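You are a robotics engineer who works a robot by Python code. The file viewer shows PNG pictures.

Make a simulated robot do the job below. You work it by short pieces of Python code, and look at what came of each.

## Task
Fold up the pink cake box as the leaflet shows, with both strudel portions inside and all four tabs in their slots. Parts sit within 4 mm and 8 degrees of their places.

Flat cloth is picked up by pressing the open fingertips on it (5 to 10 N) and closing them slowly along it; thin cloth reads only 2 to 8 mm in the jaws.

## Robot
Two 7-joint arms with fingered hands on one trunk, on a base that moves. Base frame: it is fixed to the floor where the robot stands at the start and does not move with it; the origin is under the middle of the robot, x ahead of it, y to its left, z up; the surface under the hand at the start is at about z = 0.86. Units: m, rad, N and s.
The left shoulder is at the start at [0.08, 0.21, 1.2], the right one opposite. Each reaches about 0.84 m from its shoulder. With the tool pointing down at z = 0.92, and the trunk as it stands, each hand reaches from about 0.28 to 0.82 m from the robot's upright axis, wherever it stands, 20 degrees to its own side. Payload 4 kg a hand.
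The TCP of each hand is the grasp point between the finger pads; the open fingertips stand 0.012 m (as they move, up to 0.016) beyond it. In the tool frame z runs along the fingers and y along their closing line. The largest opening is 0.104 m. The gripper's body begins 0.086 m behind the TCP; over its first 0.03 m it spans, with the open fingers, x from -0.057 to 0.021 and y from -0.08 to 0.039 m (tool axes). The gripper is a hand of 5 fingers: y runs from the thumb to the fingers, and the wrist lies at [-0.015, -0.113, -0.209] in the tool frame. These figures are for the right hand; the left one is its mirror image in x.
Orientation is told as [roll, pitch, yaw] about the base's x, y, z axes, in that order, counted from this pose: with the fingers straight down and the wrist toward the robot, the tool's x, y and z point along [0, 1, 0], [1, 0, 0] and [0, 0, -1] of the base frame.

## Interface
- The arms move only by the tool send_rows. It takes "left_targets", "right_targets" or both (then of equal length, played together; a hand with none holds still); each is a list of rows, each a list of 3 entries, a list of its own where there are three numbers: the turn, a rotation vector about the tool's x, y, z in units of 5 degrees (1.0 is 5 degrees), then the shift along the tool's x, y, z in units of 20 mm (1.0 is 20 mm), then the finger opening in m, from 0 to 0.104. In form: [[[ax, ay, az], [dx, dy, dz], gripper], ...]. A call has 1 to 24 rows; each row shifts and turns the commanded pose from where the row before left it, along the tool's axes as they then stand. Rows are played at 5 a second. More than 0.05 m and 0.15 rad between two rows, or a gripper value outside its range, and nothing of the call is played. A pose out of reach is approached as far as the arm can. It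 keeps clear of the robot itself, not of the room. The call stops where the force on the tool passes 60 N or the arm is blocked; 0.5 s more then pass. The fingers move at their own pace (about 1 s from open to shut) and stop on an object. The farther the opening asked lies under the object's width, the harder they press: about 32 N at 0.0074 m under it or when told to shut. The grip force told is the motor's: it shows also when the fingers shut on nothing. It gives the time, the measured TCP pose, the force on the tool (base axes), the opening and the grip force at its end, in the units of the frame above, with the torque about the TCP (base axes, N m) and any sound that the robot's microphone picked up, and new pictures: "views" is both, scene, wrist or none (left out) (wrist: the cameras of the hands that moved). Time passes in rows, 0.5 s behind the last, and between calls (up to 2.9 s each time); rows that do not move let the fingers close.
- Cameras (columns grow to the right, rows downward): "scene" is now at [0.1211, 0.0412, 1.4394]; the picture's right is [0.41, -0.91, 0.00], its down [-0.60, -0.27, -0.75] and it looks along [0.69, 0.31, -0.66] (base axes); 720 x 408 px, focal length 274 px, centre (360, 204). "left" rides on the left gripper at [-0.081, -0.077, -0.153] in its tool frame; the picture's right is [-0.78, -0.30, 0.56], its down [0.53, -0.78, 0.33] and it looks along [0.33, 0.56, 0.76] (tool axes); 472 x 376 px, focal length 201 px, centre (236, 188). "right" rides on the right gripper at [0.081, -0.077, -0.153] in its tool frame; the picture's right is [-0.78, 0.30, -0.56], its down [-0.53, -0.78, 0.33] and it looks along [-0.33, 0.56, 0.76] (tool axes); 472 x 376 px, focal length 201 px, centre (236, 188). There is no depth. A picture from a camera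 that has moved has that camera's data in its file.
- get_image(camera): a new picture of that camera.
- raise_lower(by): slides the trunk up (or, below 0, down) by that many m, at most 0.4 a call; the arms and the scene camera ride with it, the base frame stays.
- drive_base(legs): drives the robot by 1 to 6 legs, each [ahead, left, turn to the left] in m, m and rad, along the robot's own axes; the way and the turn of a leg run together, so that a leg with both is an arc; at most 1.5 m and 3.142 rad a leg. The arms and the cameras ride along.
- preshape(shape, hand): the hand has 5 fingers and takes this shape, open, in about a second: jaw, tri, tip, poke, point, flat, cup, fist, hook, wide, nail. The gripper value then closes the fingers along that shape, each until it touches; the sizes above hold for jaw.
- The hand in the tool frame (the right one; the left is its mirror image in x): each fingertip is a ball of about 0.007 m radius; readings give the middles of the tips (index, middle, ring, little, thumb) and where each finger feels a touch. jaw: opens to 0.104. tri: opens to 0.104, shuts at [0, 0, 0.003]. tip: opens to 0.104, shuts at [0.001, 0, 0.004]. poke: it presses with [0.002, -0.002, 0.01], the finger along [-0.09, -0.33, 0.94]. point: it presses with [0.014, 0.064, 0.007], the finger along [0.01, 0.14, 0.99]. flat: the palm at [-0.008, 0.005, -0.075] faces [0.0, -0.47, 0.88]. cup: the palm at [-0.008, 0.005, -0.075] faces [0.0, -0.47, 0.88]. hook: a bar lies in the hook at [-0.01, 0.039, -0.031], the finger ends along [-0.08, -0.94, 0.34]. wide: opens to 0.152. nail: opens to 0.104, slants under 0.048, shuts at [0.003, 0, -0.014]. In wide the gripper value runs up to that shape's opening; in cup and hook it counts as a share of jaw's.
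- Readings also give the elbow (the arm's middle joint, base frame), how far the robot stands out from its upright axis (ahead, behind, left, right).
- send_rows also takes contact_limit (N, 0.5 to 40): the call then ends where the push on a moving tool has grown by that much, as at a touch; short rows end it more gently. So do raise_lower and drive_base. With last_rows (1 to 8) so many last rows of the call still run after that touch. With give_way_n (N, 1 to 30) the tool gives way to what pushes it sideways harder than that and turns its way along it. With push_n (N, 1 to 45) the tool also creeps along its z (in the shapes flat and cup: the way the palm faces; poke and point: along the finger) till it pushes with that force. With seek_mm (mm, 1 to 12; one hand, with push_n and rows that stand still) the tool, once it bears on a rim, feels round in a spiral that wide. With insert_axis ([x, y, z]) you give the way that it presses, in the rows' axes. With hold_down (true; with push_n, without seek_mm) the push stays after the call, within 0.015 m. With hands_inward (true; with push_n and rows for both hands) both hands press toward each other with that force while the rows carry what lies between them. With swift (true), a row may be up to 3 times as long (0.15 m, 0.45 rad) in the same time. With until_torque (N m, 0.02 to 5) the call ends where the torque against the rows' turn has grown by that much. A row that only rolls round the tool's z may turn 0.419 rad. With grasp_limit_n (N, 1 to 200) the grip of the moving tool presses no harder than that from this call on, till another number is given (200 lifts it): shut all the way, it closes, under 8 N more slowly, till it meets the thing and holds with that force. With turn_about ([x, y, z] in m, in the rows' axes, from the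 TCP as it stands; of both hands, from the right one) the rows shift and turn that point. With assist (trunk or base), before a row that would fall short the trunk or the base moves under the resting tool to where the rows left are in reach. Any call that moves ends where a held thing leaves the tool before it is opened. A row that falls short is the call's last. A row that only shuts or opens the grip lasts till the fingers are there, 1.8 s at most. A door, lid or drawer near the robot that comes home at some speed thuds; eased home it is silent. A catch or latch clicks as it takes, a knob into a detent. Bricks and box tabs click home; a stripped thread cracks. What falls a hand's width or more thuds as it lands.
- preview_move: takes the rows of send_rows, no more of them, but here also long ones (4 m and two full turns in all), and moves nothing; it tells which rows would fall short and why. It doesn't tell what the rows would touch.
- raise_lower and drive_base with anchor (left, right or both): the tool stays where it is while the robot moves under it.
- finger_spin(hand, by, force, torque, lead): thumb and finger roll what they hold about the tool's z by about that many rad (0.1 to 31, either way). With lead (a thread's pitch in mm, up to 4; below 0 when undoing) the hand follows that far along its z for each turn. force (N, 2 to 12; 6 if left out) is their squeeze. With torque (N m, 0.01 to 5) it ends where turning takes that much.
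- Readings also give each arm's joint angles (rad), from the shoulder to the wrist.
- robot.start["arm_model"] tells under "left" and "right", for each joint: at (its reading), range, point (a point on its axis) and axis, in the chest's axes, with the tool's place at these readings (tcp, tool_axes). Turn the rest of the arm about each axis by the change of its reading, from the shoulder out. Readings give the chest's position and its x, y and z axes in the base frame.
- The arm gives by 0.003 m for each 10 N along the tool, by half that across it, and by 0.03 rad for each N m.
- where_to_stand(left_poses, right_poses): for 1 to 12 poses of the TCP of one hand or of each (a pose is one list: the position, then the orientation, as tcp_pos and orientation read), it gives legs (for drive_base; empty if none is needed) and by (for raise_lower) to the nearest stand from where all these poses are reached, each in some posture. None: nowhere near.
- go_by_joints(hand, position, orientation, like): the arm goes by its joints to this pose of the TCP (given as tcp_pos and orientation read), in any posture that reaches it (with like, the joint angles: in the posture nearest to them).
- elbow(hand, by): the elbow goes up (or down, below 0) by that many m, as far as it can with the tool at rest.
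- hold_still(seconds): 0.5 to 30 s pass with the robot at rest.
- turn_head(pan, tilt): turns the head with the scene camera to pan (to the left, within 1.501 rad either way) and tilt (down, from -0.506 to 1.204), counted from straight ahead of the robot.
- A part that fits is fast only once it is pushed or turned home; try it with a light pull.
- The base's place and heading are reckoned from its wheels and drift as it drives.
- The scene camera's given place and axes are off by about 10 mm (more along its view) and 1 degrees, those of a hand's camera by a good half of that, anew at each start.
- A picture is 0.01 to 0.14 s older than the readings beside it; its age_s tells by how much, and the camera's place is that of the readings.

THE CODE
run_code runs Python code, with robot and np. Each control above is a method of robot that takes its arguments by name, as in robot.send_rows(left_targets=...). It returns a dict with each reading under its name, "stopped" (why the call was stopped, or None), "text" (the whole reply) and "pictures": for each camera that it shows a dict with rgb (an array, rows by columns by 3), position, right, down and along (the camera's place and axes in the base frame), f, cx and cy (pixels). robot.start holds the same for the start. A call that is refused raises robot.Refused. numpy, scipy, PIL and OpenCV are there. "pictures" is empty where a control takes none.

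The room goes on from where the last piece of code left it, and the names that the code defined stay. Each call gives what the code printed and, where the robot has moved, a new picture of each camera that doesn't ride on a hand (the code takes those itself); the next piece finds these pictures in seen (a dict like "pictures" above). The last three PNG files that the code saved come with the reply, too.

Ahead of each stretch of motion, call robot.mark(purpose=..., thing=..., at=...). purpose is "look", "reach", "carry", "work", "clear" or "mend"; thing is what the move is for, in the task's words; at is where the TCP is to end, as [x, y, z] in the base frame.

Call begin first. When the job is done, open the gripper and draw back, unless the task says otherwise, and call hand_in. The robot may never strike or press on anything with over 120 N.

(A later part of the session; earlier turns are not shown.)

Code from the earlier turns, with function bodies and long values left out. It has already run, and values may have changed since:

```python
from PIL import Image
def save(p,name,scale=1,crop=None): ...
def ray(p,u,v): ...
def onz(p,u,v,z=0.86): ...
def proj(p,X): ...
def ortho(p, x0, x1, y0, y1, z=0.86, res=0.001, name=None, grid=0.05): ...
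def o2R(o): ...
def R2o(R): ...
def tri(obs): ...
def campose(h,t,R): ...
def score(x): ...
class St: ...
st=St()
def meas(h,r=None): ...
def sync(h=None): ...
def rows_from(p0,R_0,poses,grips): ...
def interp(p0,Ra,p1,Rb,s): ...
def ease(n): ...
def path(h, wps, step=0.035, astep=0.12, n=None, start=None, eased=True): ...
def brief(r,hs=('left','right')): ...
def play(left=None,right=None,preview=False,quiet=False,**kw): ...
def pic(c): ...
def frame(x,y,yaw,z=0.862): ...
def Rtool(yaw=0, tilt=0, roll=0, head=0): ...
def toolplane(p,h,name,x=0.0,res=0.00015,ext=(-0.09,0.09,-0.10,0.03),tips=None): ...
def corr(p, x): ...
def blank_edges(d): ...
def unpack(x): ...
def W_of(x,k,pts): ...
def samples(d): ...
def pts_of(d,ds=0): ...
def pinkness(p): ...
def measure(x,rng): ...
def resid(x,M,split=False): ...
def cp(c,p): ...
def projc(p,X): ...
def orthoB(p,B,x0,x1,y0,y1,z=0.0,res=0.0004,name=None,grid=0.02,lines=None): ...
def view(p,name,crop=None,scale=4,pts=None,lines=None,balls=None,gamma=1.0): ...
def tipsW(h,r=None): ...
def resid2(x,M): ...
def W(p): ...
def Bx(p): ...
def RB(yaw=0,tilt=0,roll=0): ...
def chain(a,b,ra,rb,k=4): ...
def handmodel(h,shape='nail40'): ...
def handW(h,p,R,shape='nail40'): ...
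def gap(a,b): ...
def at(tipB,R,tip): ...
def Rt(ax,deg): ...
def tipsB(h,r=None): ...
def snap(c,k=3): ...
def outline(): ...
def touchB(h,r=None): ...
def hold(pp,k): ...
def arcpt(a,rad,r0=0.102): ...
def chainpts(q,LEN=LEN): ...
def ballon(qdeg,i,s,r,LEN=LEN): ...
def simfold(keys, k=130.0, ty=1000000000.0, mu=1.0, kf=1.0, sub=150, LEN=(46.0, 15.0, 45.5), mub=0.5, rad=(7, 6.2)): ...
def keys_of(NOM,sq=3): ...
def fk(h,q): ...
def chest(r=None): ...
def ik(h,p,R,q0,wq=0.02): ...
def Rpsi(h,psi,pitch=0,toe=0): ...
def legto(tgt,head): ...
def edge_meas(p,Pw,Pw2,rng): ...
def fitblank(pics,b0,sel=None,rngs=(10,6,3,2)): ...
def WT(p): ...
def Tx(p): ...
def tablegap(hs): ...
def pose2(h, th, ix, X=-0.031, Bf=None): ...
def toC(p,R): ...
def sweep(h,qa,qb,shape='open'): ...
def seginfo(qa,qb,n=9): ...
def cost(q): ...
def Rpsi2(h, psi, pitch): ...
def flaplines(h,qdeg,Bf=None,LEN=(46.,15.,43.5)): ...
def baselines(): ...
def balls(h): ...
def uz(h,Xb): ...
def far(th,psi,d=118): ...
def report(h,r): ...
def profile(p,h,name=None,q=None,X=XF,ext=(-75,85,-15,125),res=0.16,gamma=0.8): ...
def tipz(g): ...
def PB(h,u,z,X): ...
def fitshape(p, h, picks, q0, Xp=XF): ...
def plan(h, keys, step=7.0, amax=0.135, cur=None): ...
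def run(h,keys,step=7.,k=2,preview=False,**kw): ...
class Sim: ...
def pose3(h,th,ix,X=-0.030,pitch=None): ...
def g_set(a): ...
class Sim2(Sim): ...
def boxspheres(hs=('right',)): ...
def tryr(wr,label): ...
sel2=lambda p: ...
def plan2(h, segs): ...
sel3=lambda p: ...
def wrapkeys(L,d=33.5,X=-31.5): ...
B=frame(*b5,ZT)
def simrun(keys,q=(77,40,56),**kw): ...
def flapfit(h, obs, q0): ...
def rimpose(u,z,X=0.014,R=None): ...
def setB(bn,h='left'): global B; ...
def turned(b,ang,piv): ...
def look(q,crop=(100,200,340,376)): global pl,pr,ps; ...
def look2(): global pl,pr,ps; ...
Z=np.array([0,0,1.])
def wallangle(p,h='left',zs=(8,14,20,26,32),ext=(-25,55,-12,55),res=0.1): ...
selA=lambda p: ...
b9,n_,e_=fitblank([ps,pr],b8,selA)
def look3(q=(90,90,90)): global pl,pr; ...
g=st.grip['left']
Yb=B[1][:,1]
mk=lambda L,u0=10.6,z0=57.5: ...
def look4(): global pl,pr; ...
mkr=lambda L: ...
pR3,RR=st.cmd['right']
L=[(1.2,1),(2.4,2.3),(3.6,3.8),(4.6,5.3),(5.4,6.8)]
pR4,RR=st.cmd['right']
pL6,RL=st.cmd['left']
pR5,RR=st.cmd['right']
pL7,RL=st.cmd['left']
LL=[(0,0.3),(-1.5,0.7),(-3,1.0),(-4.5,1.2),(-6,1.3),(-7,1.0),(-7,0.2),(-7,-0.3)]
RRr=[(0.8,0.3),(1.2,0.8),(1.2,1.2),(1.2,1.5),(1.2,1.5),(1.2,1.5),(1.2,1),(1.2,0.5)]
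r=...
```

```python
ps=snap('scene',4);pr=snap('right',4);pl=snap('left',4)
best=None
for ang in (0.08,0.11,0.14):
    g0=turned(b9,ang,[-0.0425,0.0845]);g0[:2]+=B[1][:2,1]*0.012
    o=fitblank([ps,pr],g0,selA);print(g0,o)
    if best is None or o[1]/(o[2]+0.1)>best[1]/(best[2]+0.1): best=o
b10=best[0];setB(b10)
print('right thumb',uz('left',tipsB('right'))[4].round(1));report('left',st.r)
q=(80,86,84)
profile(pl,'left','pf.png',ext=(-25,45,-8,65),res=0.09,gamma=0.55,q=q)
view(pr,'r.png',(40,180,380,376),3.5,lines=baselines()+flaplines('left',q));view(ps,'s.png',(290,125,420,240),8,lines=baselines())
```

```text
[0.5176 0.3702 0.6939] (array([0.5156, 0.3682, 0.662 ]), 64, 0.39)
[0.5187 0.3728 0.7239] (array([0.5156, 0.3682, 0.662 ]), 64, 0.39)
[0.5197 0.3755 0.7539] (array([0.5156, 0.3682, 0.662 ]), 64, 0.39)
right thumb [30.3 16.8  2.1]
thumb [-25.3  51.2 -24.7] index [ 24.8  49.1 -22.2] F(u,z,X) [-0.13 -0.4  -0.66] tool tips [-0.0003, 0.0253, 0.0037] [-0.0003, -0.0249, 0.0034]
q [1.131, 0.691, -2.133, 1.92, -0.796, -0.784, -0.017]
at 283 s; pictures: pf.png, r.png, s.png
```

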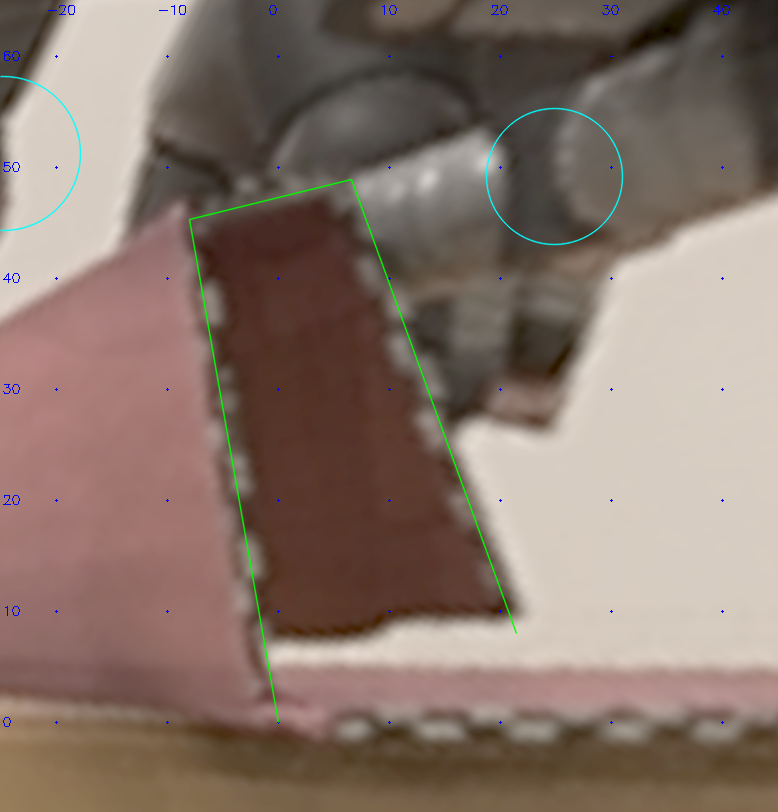

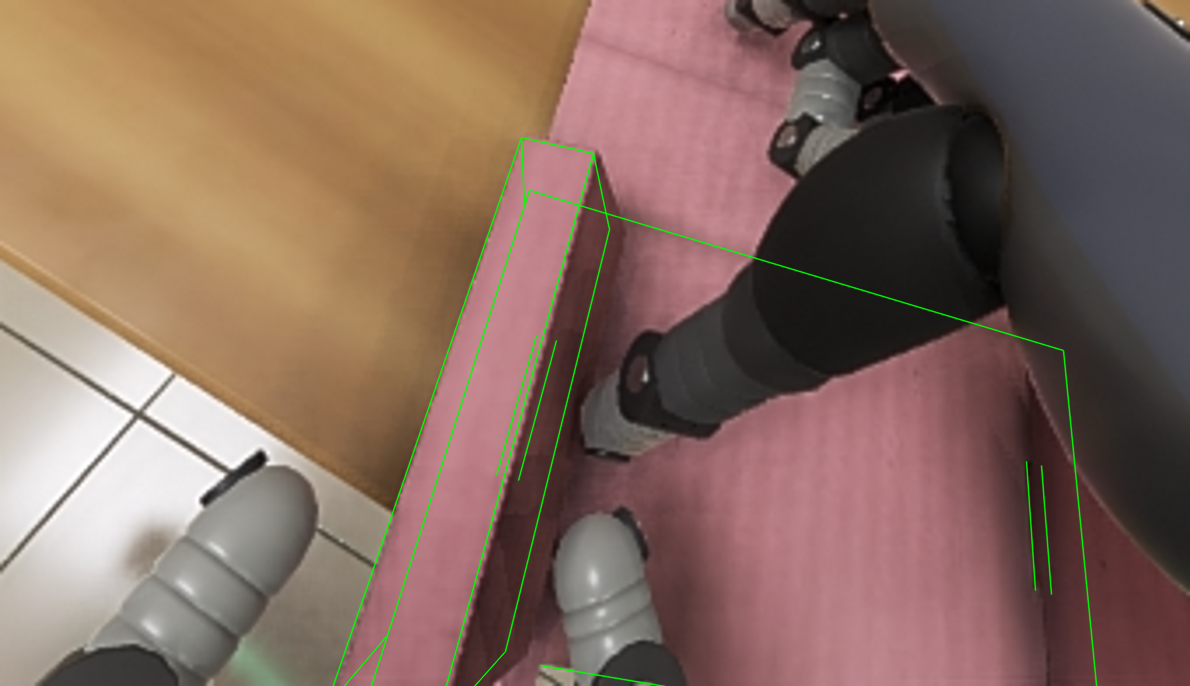

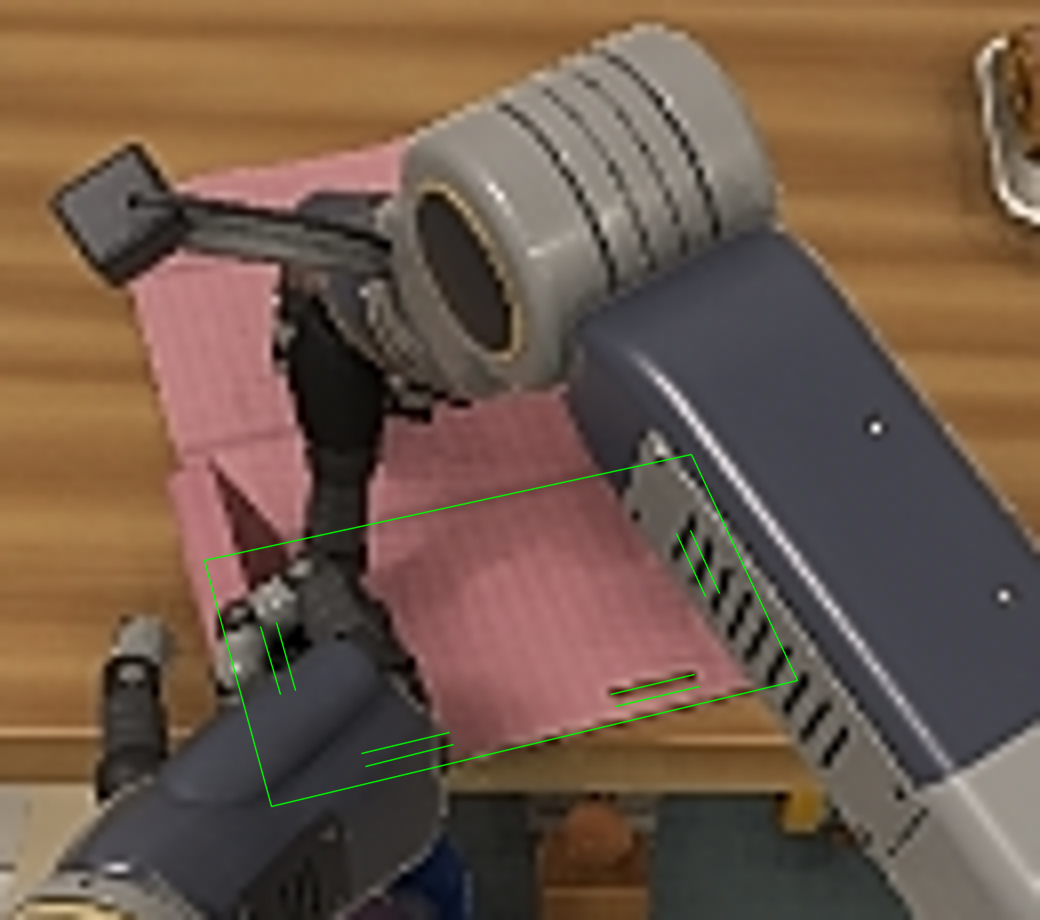

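```python
sync();Yb=B[1][:,1];Xb=B[1][:,0]
st.key=np.array([-25.3,51.2,24.8,49.1,-23.5])
keys=[((-22,40),(26,39),-25),((-15.5,24),(25.3,24),-27)]
pp,kk=plan('left',keys,8);G=list(pp[1]);G=[st.grip['left']]*(len(G)-2)+[G[-1]]*2
pR,RR=st.cmd['right'];t=uz('left',tipsB('right'))[4]
mkr=lambda L:([(pR-Yb*(a-t[0])/1000+Z*(b_-t[1])/1000+Xb*(0.006-t[2]/1000)*min(1,(i+1)/3),RR) for i,(a,b_) in enumerate(L)],[0.104]*len(L))
pr_=mkr([(31,28),(30,46),(22,62),(8,66),(-1.5,64),(-2,60),(-1.5,57),(-0.5,54.5),(1,53.3),(2.7,52.8),(4.3,52.5)])
robot.mark(purpose='mend',thing='left rim of the cake box',at=pr_[0][-1][0].tolist())
r=play(left=(pp[0],G),right=hold(pr_,2));st.key=kk[-1]
print('right thumb',uz('left',tipsB('right'))[4].round(1),r.get('right_touch'));report('left',r)
def look5(q=(90,90,90)):
    global pl,pr
    pl=snap('left',4);profile(pl,'left','pf.png',ext=(-25,45,-8,60),res=0.09,gamma=0.55,q=q);pr=snap('right',3)
    view(pr,'r.png',(100,200,380,376),4,lines=flaplines('left',q)[:6])
look5()
```

```text
t 285.6 stopped: None
  left p [0.4437, 0.4121, 0.8856] o [1.364, 0.0, -0.821] F [-0.2, 0.1, -0.2] T [0.0, 0.03, 0.01] w 0.0237 gf 0.1
  right p [0.5225, 0.4657, 0.9148] o [0.264, 0.005, 0.539] F [-0.9, 1.1, 6.4] T [-0.17, 0.34, -0.08] w 0.1017 gf 0.0
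   left_mean force : [-0.17, -0.21, 0.02]
   right_mean force : [-1.0, 1.42, 5.3]
   right_touch : [None, None, None, None, [-0.0028, -0.0641, 0.0057]]
   left joints allow a turn about the tool's z of : [1.571, -2.793]
   right joints allow a turn about the tool's z of : [1.396, -1.571]
right thumb [ 2.8 54.   5.1] [None, None, None, None, [-0.0028, -0.0641, 0.0057]]
thumb [-15.5  24.6 -28.2] index [ 25.5  24.  -22.8] F(u,z,X) [ 0.06  0.02 -0.26] tool tips [0.0, 0.0203, 0.0052] [0.0002, -0.021, 0.0034]
q [1.138, 0.593, -2.166, 1.819, -0.96, -0.791, 0.108]
at 286 s; pictures: scene, pf.png, r.png
```

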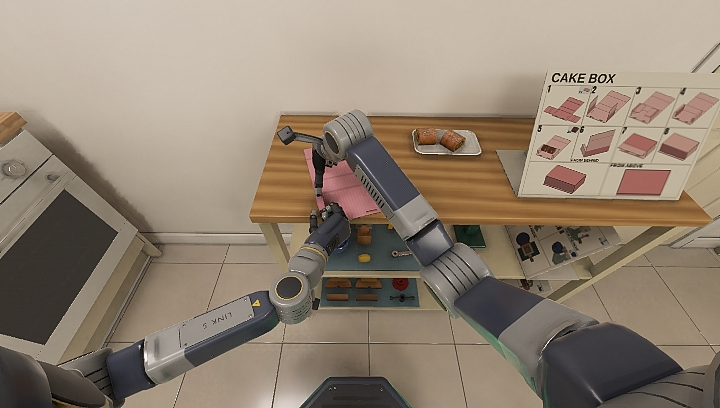

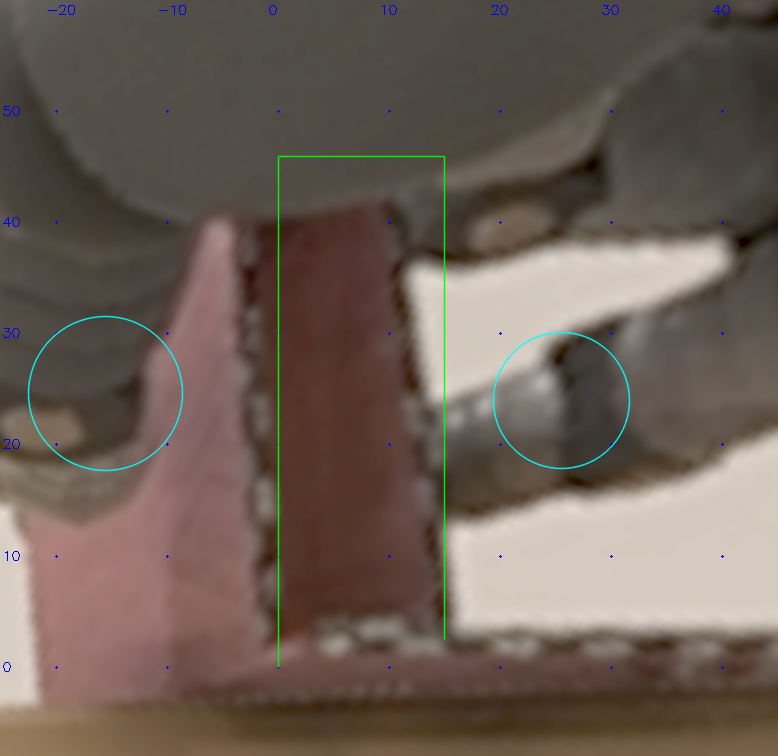

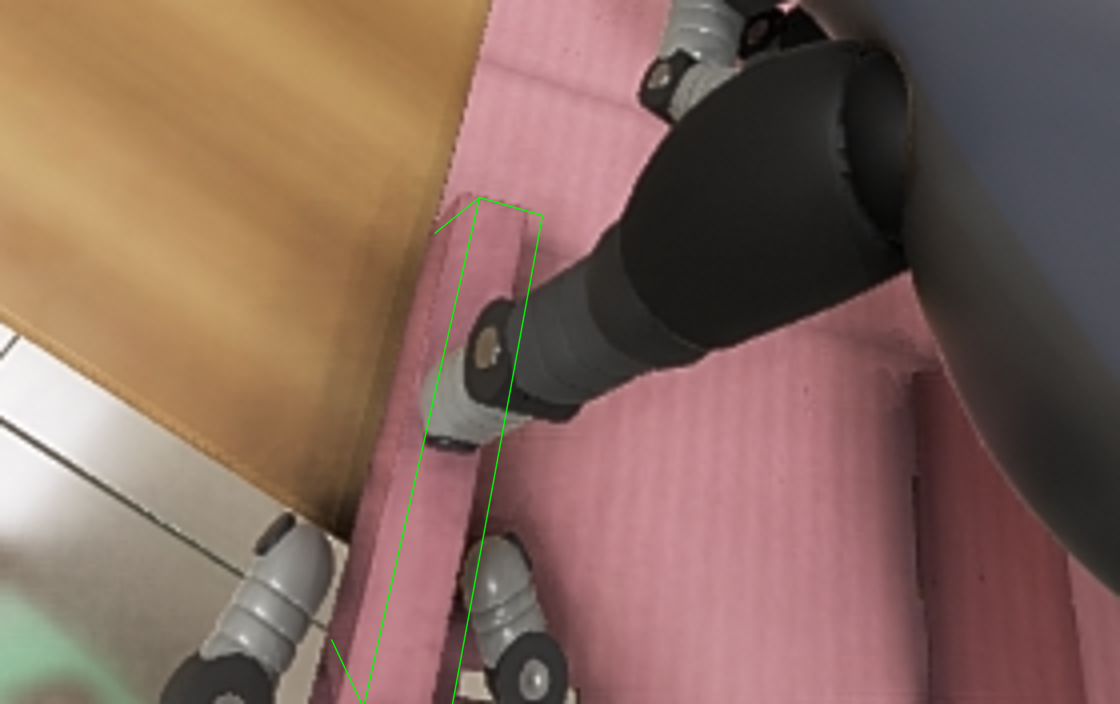

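```python
pL8,RL=st.cmd['left'];pR6,RR=st.cmd['right']
G=[0.0205,0.0172,0.0150,0.0130,0.0120,0.0120,0.0120]
robot.mark(purpose='work',thing='left tab of the cake box',at=(pL8-Yb*0.0005).tolist())
r=play(left=([(pL8-Yb*0.0005,RL)]*len(G),G),right=([(pR6-Yb*0.0015,RR)]*len(G),[0.104]*len(G)),grasp_limit_n=6)
print('right thumb',uz('left',tipsB('right'))[4].round(1),r.get('right_touch'));report('left',r)
look5()
```

```text
t 287.5 stopped: None
  left p [0.4446, 0.4123, 0.8858] o [1.364, 0.0, -0.821] F [1.7, 1.0, -0.3] T [0.02, -0.02, -0.02] w 0.0195 gf 5.5
  right p [0.5213, 0.4637, 0.9171] o [0.262, 0.013, 0.54] F [-2.6, -1.2, 9.3] T [-0.35, 0.51, -0.04] w 0.0928 gf 0.1
   left_mean force : [1.18, 0.18, -0.02]
   left_touch : [[-0.0014, 0.0087, 0.0036], None, None, None, [-0.0004, -0.0092, 0.0026]]
   right_mean force : [-2.18, 0.07, 8.37]
   right_touch : [None, None, None, None, [-0.0052, -0.066, 0.0066]]
   left joints allow a turn about the tool's z of : [1.571, -2.793]
   right joints allow a turn about the tool's z of : [1.396, -1.571]
right thumb [ 5.3 56.9  3.1] [None, None, None, None, [-0.0052, -0.066, 0.0066]]
thumb [ -9.7  25.  -27.9] index [ 19.9  24.8 -24.6] F(u,z,X) [ 0.58 -0.02  1.04] tool tips [0.0001, 0.0142, 0.0031] [0.0002, -0.0156, 0.0023]
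touch [array([ 14.5,  23.2, -24.9]), None, None, None, array([ -3.3,  24.4, -27.2])]
q [1.134, 0.593, -2.159, 1.817, -0.955, -0.787, 0.106]
at 288 s; pictures: scene, pf.png, r.png
```

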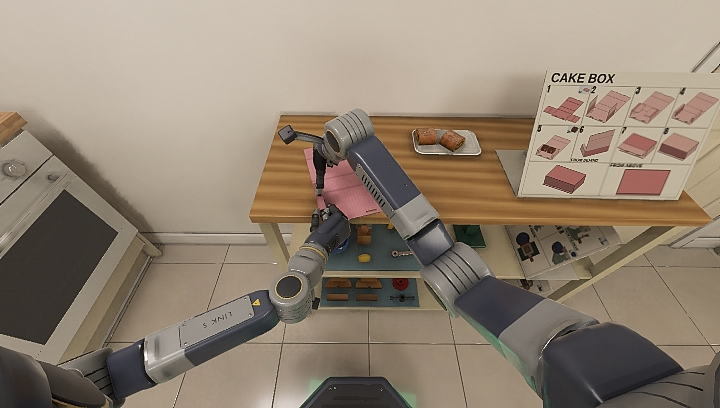

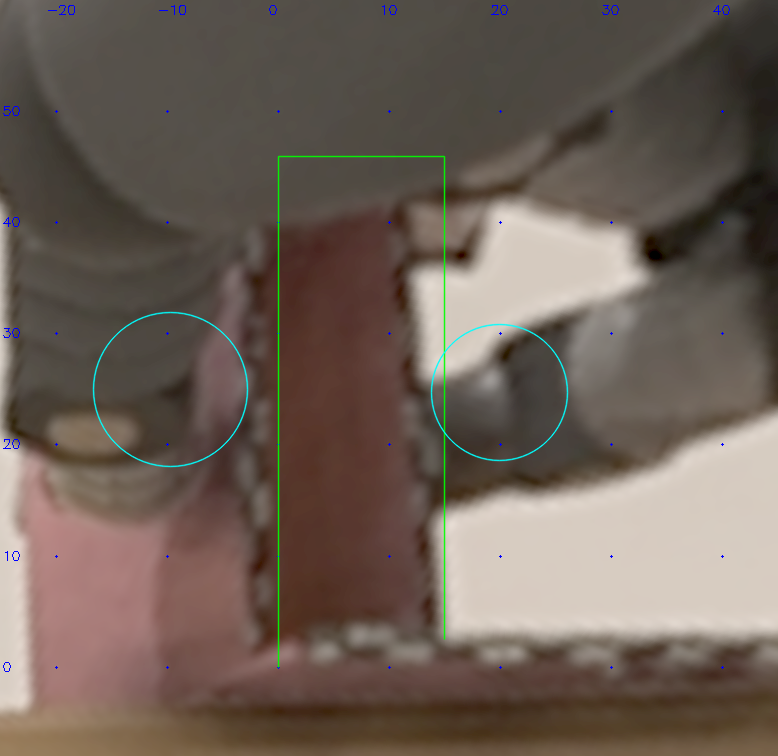

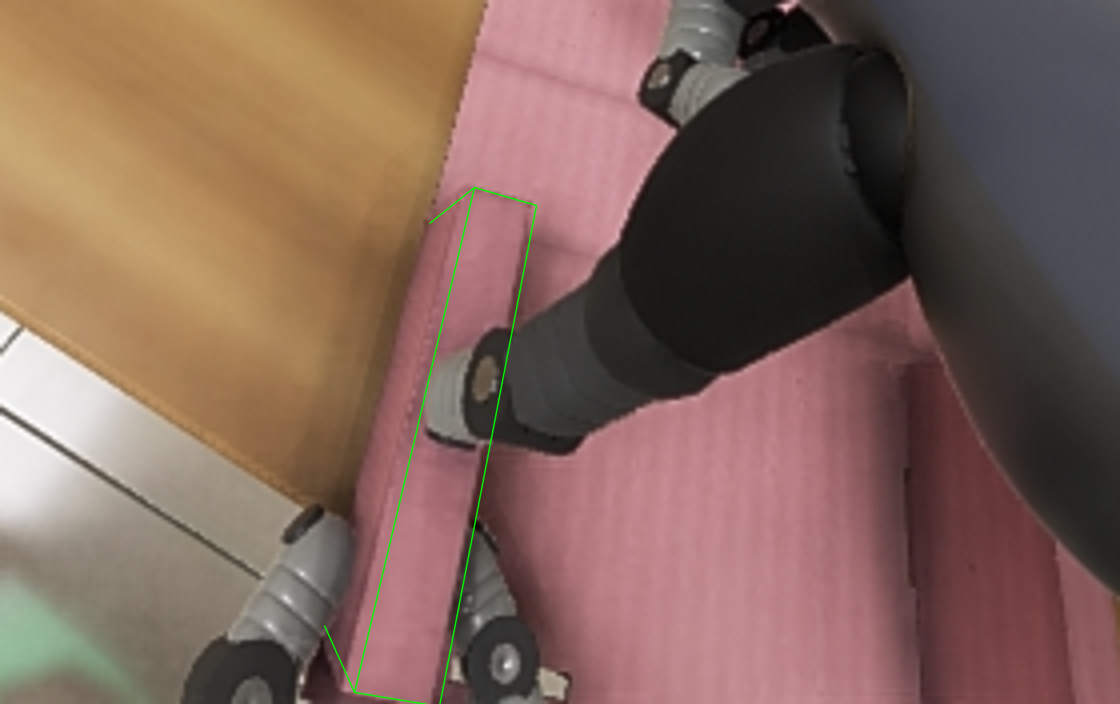

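```python
pL8,RL=st.cmd['left']
G=[0.008]*4
r=play(left=([(pL8,RL)]*len(G),G),grasp_limit_n=11)
print('right thumb',uz('left',tipsB('right'))[4].round(1),r.get('right_touch'));report('left',r)
look5()
```

```text
t 291.3 stopped: None
  left p [0.4448, 0.4128, 0.8854] o [1.364, 0.0, -0.821] F [1.9, 0.8, 0.7] T [0.0, -0.01, -0.04] w 0.0175 gf 11.4
   left_mean force : [1.75, 0.12, 0.37]
   left_touch : [[-0.0008, 0.0089, 0.0035], None, None, None, [-0.0001, -0.0091, 0.0022]]
   right_mean force : [-2.65, -0.73, 9.17]
   right_touch : [None, None, None, None, [-0.0049, -0.066, 0.007]]
   left joints allow a turn about the tool's z of : [1.571, -2.793]
right thumb [ 6.  56.8  4.3] [None, None, None, None, [-0.0049, -0.066, 0.007]]
thumb [ -8.5  24.4 -27.1] index [ 18.8  22.8 -24.1] F(u,z,X) [0.98 0.37 1.45] tool tips [-0.0014, 0.0133, 0.0035] [0.0, -0.0141, 0.0026]
touch [array([ 14.4,  23.4, -24.4]), None, None, None, array([ -3.5,  24.4, -27.1])]
q [1.136, 0.595, -2.161, 1.817, -0.956, -0.787, 0.108]
at 292 s; pictures: scene, pf.png, r.png
```

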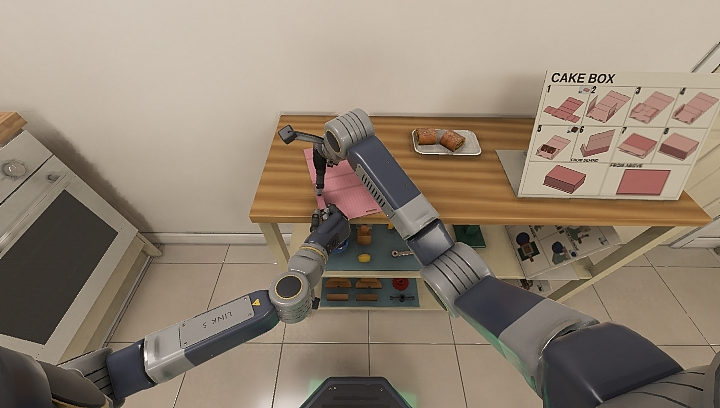

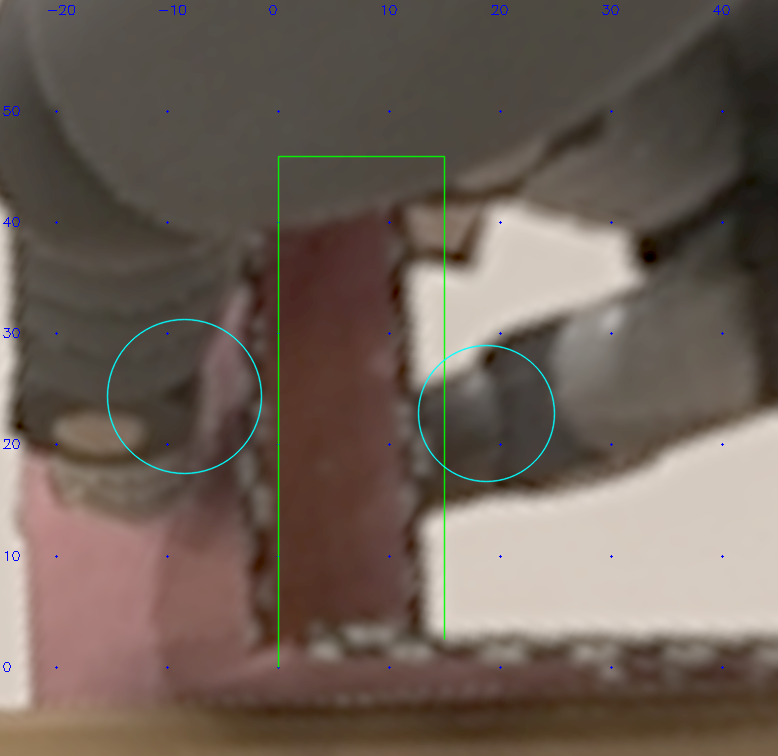

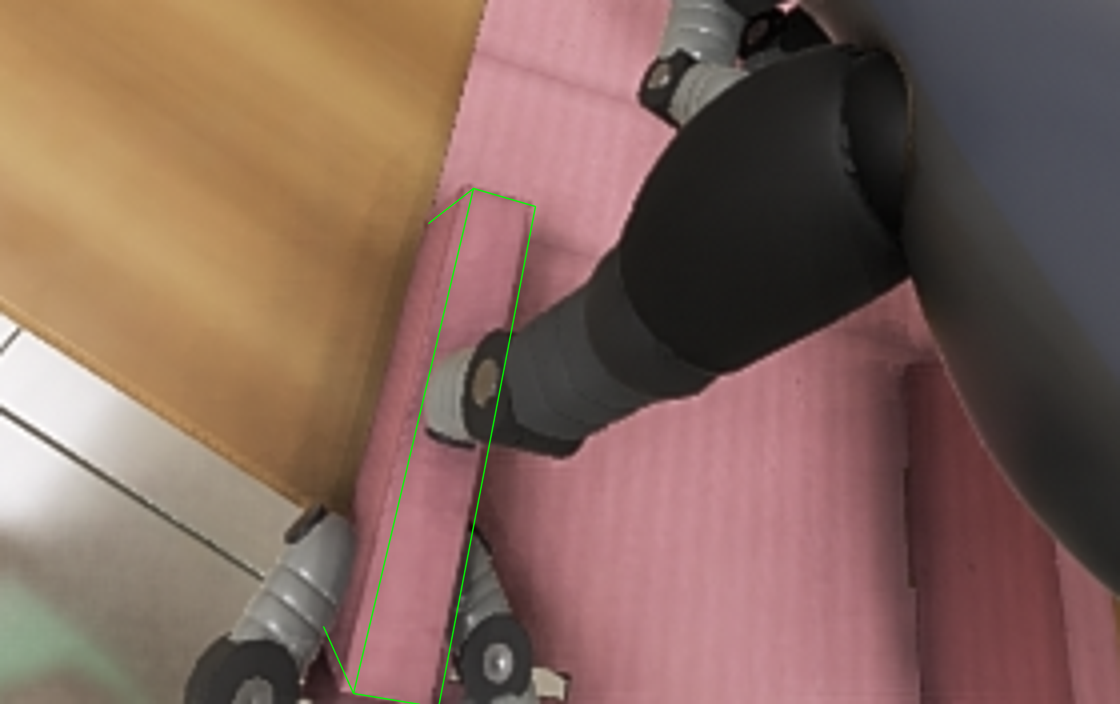

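```python
ims=[profile(pl,'left',None,ext=(-12,24,-8,30),res=0.08,gamma=0.55,q=(90,90,90))]
for i in range(2):
    r=robot.hold_still(seconds=2.0);st.r=r;print(r['clock'],r.get('heard'),r['left_width'],r['left_gripper_force'],r['right_mean force'],r['right_tcp_pos']);report('left',r)
    pl=snap('left',4);ims.append(profile(pl,'left',None,ext=(-12,24,-8,30),res=0.08,gamma=0.55,q=(90,90,90)))
Image.fromarray(np.hstack(ims)).save('pf.png')
```

```text
296.2 None 0.0169 11.1 [-2.22, -0.61, 9.29] [0.5226, 0.4636, 0.9173]
thumb [ -8.5  24.4 -27.1] index [ 18.8  22.8 -24.1] F(u,z,X) [0.49 0.79 1.94] tool tips [-0.0014, 0.0133, 0.0035] [0.0, -0.0141, 0.0026]
touch [array([ 14.8,  23.4, -24.1]), None, None, None, array([ -2.7,  24.8, -27.6])]
q [1.136, 0.595, -2.161, 1.817, -0.956, -0.787, 0.108]
298.7 None 0.0169 10.5 [-2.16, -0.79, 9.13] [0.5226, 0.4636, 0.9173]
thumb [ -8.5  24.4 -27.1] index [ 18.8  22.8 -24.1] F(u,z,X) [0.83 0.5  1.72] tool tips [-0.0014, 0.0133, 0.0035] [0.0, -0.0141, 0.0026]
touch [array([ 15. ,  22.9, -24.2]), None, None, None, array([ -3.8,  24. , -26.5])]
q [1.136, 0.595, -2.161, 1.817, -0.956, -0.787, 0.108]
at 299 s; pictures: scene, pf.png
```

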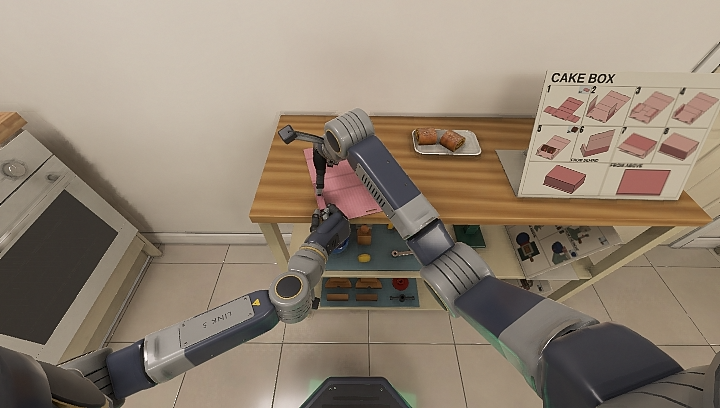

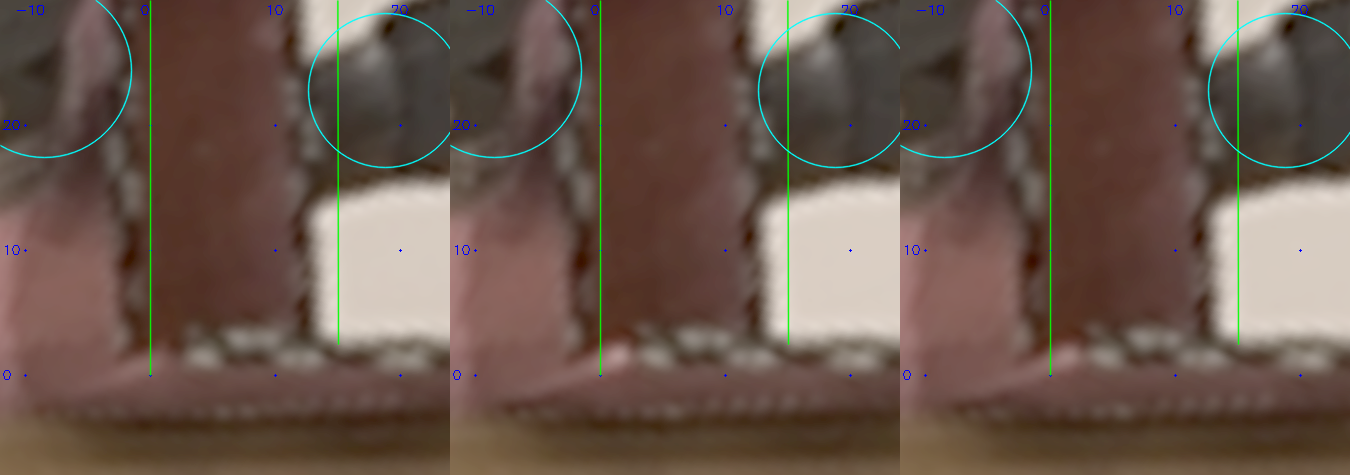

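```python
pR6,RR=st.cmd['right']
L=[1.5,3,4.5,5.5]
robot.mark(purpose='work',thing='left tab of the cake box',at=(pR6-Z*0.0055).tolist())
r=play(right=hold(([(pR6-Z*a/1000,RR) for a in L],[0.104]*len(L)),2))
print('right thumb',uz('left',tipsB('right'))[4].round(1),r.get('right_touch'));report('left',r)
pl=snap('left',4);ims=[profile(pl,'left',None,ext=(-12,24,-8,45),res=0.08,gamma=0.55,q=(90,90,90))]
if not r.get('heard'):
    r=play(left=([(pL8,RL)]*4,[0.024]*4))
    print('right thumb',uz('left',tipsB('right'))[4].round(1),r.get('right_touch'));report('left',r)
    pl=snap('left',4);ims.append(profile(pl,'left',None,ext=(-12,24,-8,45),res=0.08,gamma=0.55,q=(90,90,90)))
Image.fromarray(np.hstack(ims)).save('pf.png')
ps=snap('scene',4);view(ps,'s.png',(290,160,370,230),12)
```

```text
t 300.4 stopped: None
  right p [0.5238, 0.4634, 0.9162] o [0.265, 0.016, 0.542] F [-1.8, -1.3, 14.9] T [-0.54, 0.82, 0.05] w 0.0933 gf 0.0
   left_mean force : [1.97, 1.07, 0.02]
   left_touch : [[-0.0014, 0.0097, 0.0044], None, None, None, [0.0002, -0.0091, 0.0017]]
   right_mean force : [-1.65, -1.02, 14.67]
   right_touch : [None, None, None, None, [-0.0038, -0.066, 0.0073]]
   right joints allow a turn about the tool's z of : [1.396, -1.571]
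right thumb [ 7.1 56.2  5.3] [None, None, None, None, [-0.0038, -0.066, 0.0073]]
thumb [ -8.4  24.4 -27.1] index [ 18.9  22.8 -24.2] F(u,z,X) [0.37 0.02 2.21] tool tips [-0.0014, 0.0133, 0.0035] [0.0, -0.0141, 0.0026]
touch [array([ 15.2,  22.6, -23.6]), None, None, None, array([ -3.3,  24.7, -27.5])]
q [1.136, 0.595, -2.161, 1.815, -0.956, -0.785, 0.108]
t 303.5 stopped: None
  left p [0.4453, 0.4126, 0.8853] o [1.364, 0.0, -0.821] F [0.1, -0.2, -0.6] T [-0.01, -0.04, -0.02] w 0.0237 gf 0.0
   left_mean force : [0.05, 0.19, 0.14]
   right_mean force : [-0.93, -0.58, 14.14]
   right_touch : [None, None, None, None, [-0.0034, -0.0657, 0.0071]]
   left joints allow a turn about the tool's z of : [1.571, -2.793]
right thumb [ 6.9 56.1  5.3] [None, None, None, None, [-0.0034, -0.0657, 0.0071]]
thumb [-14.1  25.1 -27.1] index [ 24.3  24.8 -22.6] F(u,z,X) [-0.12  0.14  0.16] tool tips [0.0008, 0.0184, 0.0038] [0.0009, -0.0202, 0.0027]
q [1.133, 0.593, -2.157, 1.813, -0.955, -0.784, 0.106]
at 304 s; pictures: scene, pf.png, s.png
```

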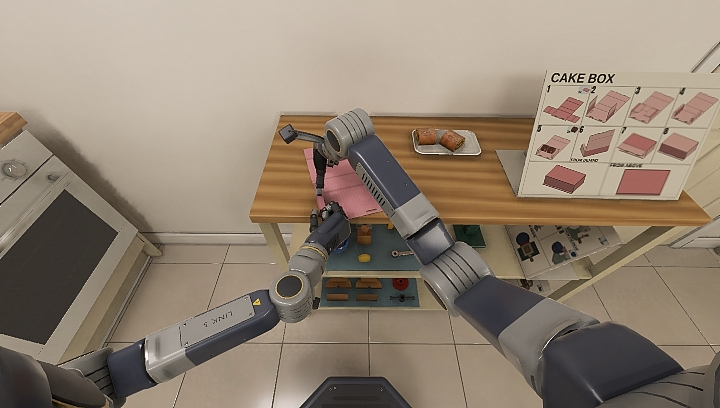

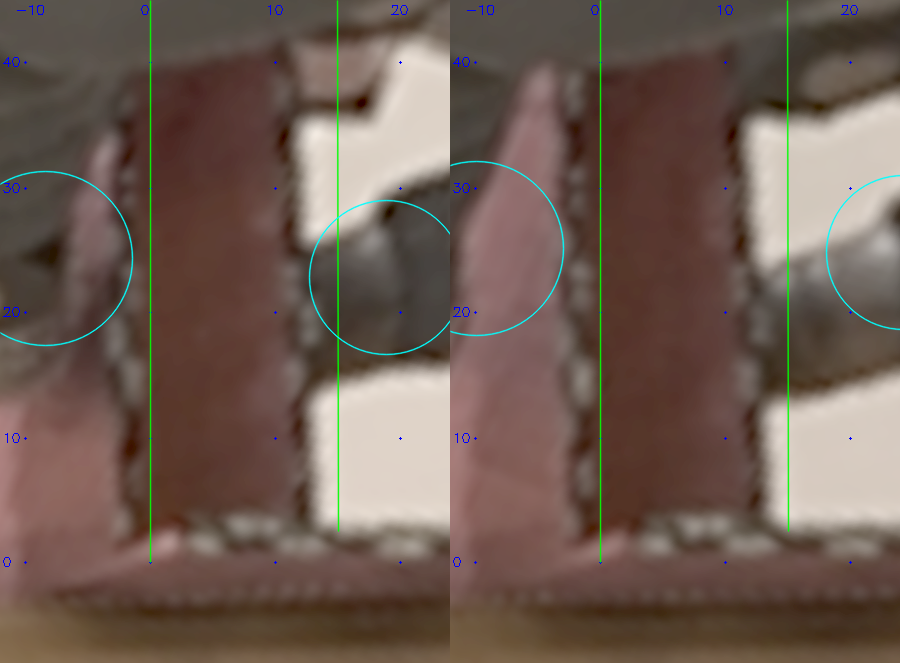

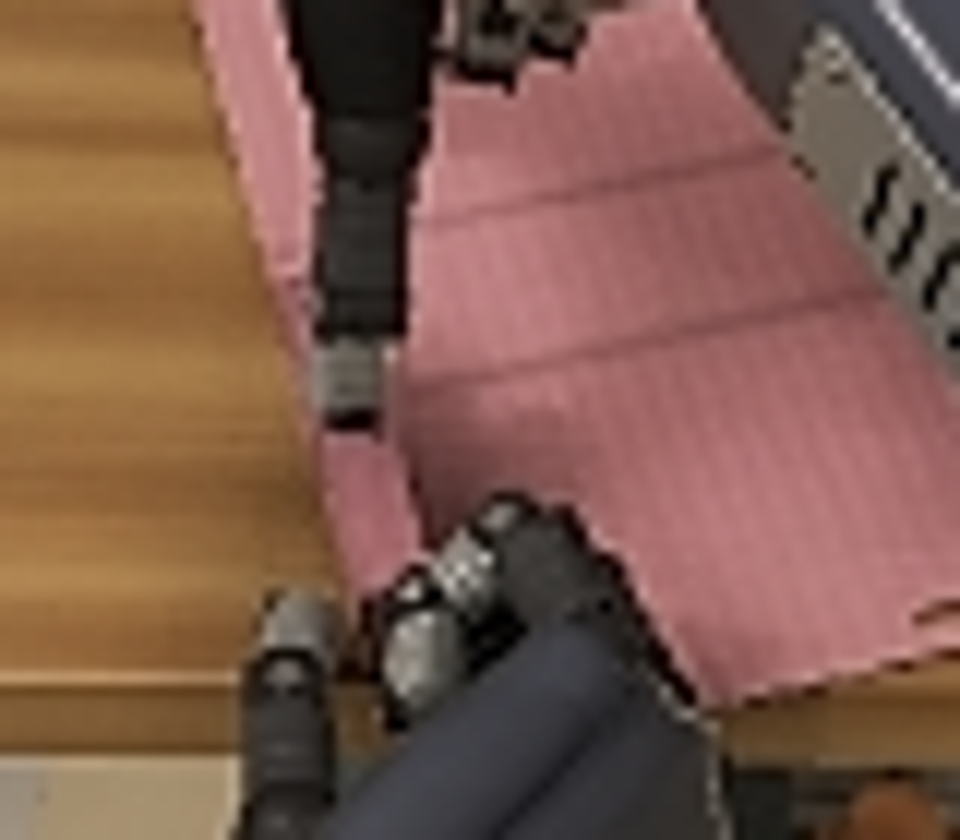

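```python
pL8,RL=st.cmd['left']
robot.mark(purpose='look',thing='left tab of the cake box',at=(pL8+Z*0.028).tolist())
r=play(left=hold(([(pL8+Z*a,RL) for a in (0.008,0.02,0.028)],[0.024]*3),1));report('left',r)
pl=snap('left',10);print(uz('left',Bx(pl['position'])))
profile(pl,'left','pf.png',ext=(-22,30,-8,52),res=0.06,gamma=0.55)
view(pl,'l.png',(205,205,285,275),14,gamma=0.55)
```

```text
t 305.8 stopped: None
  left p [0.4463, 0.4127, 0.913] o [1.364, 0.0, -0.821] F [-0.4, -0.4, -0.1] T [-0.01, -0.01, 0.01] w 0.0237 gf 0.1
   right_touch : [None, None, None, None, [-0.0035, -0.0659, 0.0074]]
   left joints allow a turn about the tool's z of : [1.571, -2.967]
thumb [-13.6  52.8 -26.2] index [ 24.8  52.5 -21.8] F(u,z,X) [ 0.07 -0.1  -0.56] tool tips [0.0008, 0.0184, 0.0038] [0.0009, -0.0202, 0.0027]
q [1.103, 0.62, -2.101, 1.895, -0.841, -0.822, -0.002]
[ -56.0409    5.7176 -193.4161]
at 307 s; pictures: scene, pf.png, l.png
```

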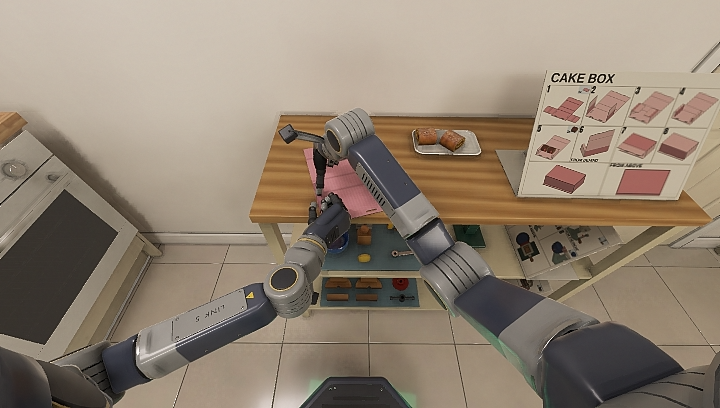

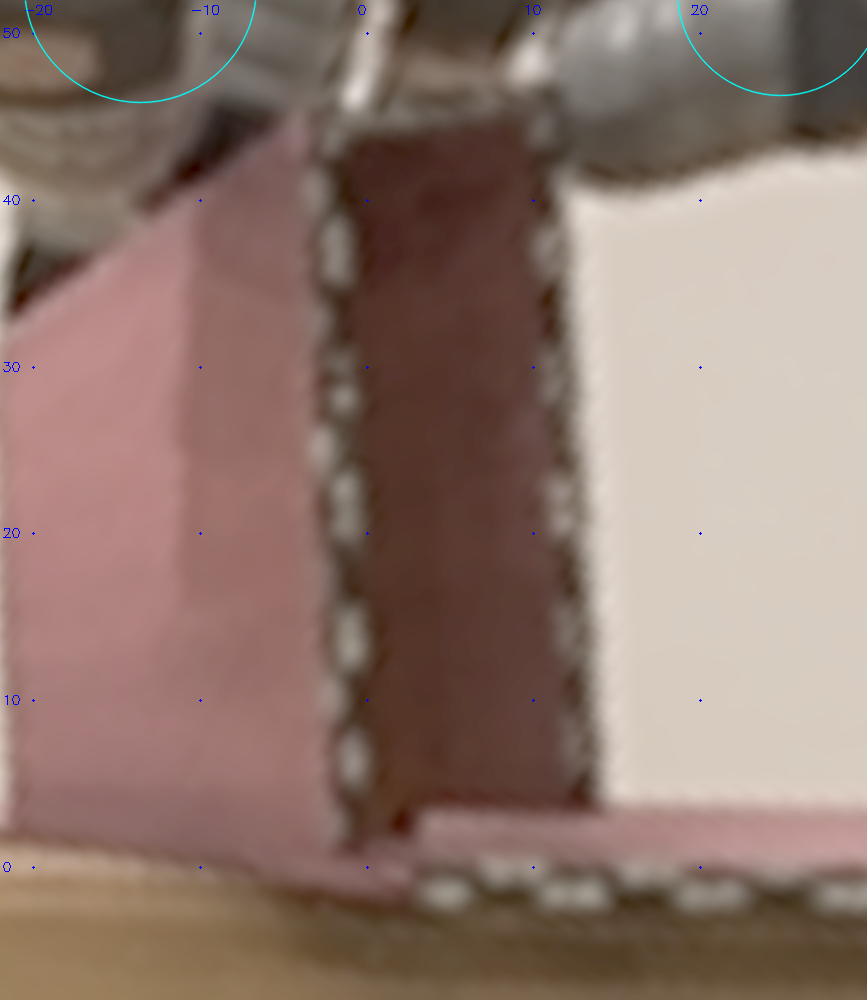

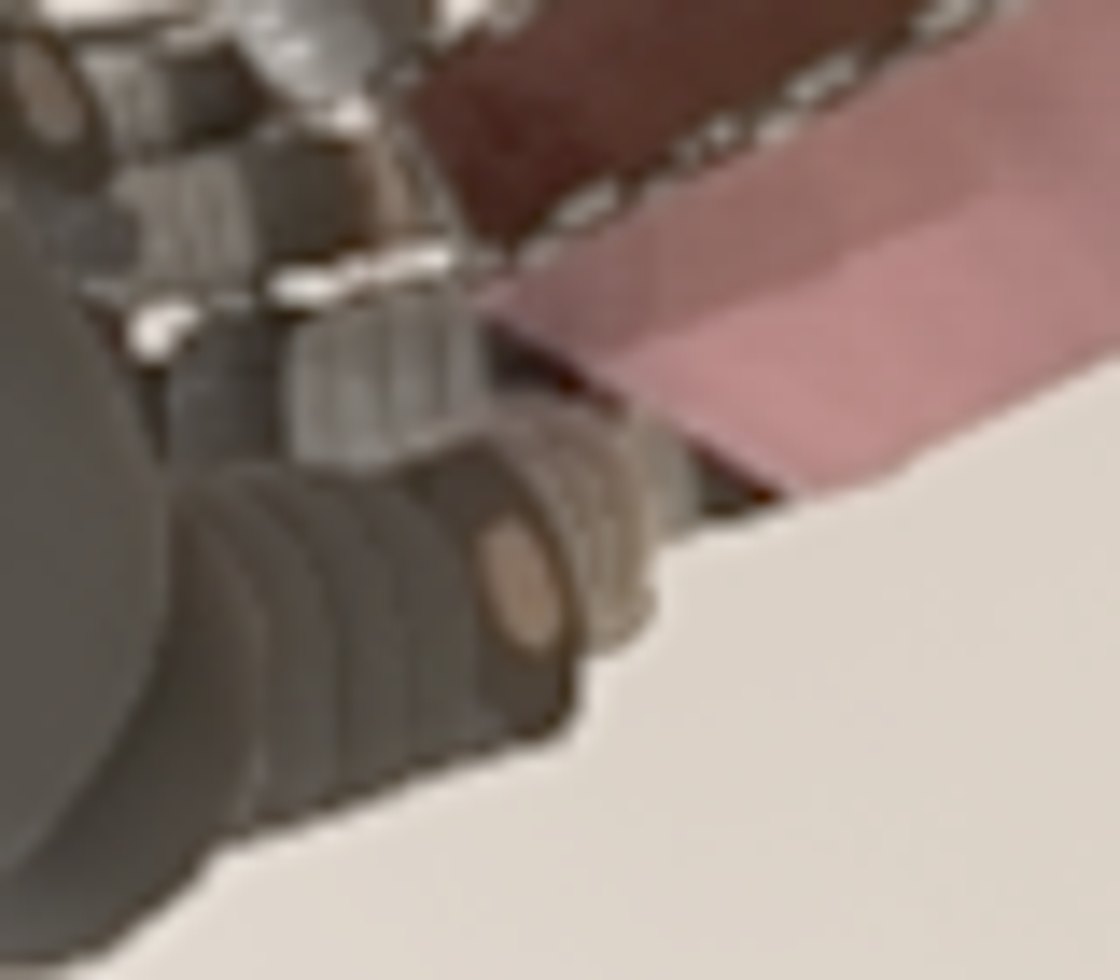

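```python
pR7,RR=st.cmd['right']
Lz=[0.016,0.002,-0.007,-0.009,-0.009,-0.009,-0.009,-0.009,-0.009,-0.009]
G=[0.024]*3+[0.019,0.015,0.011,0.008,0.008,0.008,0.008]
Rz=[1.5,3,4.5,5.5]
robot.mark(purpose='work',thing='left tab of the cake box',at=(pL8-Z*0.009).tolist())
r=play(left=([(pL8+Z*a,RL) for a in Lz],G),right=([(pR7+Z*a/1000,RR) for a in Rz],[0.104]*4),grasp_limit_n=13)
print('right thumb',uz('left',tipsB('right'))[4].round(1),r.get('right_touch'));report('left',r)
look5()
```

```text
t 309.4 stopped: None
  left p [0.4452, 0.412, 0.8765] o [1.364, 0.0, -0.821] F [-0.3, -0.4, 0.0] T [0.0, 0.02, -0.02] w 0.0147 gf 13.2
  right p [0.5211, 0.4617, 0.9168] o [0.262, 0.009, 0.542] F [-1.6, -0.5, 8.0] T [-0.3, 0.43, -0.04] w 0.0927 gf 0.1
   left_mean force : [0.34, 0.5, -0.06]
   left_touch : [[-0.0005, 0.0083, 0.0034], None, None, None, [0.0004, -0.0071, 0.0026]]
   right_mean force : [-1.69, -0.6, 7.86]
   right_touch : [None, None, None, None, [-0.0048, -0.0628, 0.0073]]
   left joints allow a turn about the tool's z of : [1.745, -2.618]
   right joints allow a turn about the tool's z of : [1.396, -1.571]
   heard : click
right thumb [ 6.8 56.4  4.5] [None, None, None, None, [-0.0048, -0.0628, 0.0073]]
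thumb [ -5.1  15.6 -28.2] index [ 19.2  14.9 -24.8] F(u,z,X) [-0.19 -0.06  0.58] tool tips [-0.0005, 0.0128, 0.0028] [-0.0001, -0.0117, 0.0014]
touch [array([ 14.7,  14.8, -24.6]), None, None, None, array([ -0.6,  15.9, -26.6])]
q [1.136, 0.588, -2.168, 1.787, -0.986, -0.777, 0.141]
at 310 s; pictures: scene, pf.png, r.png
```

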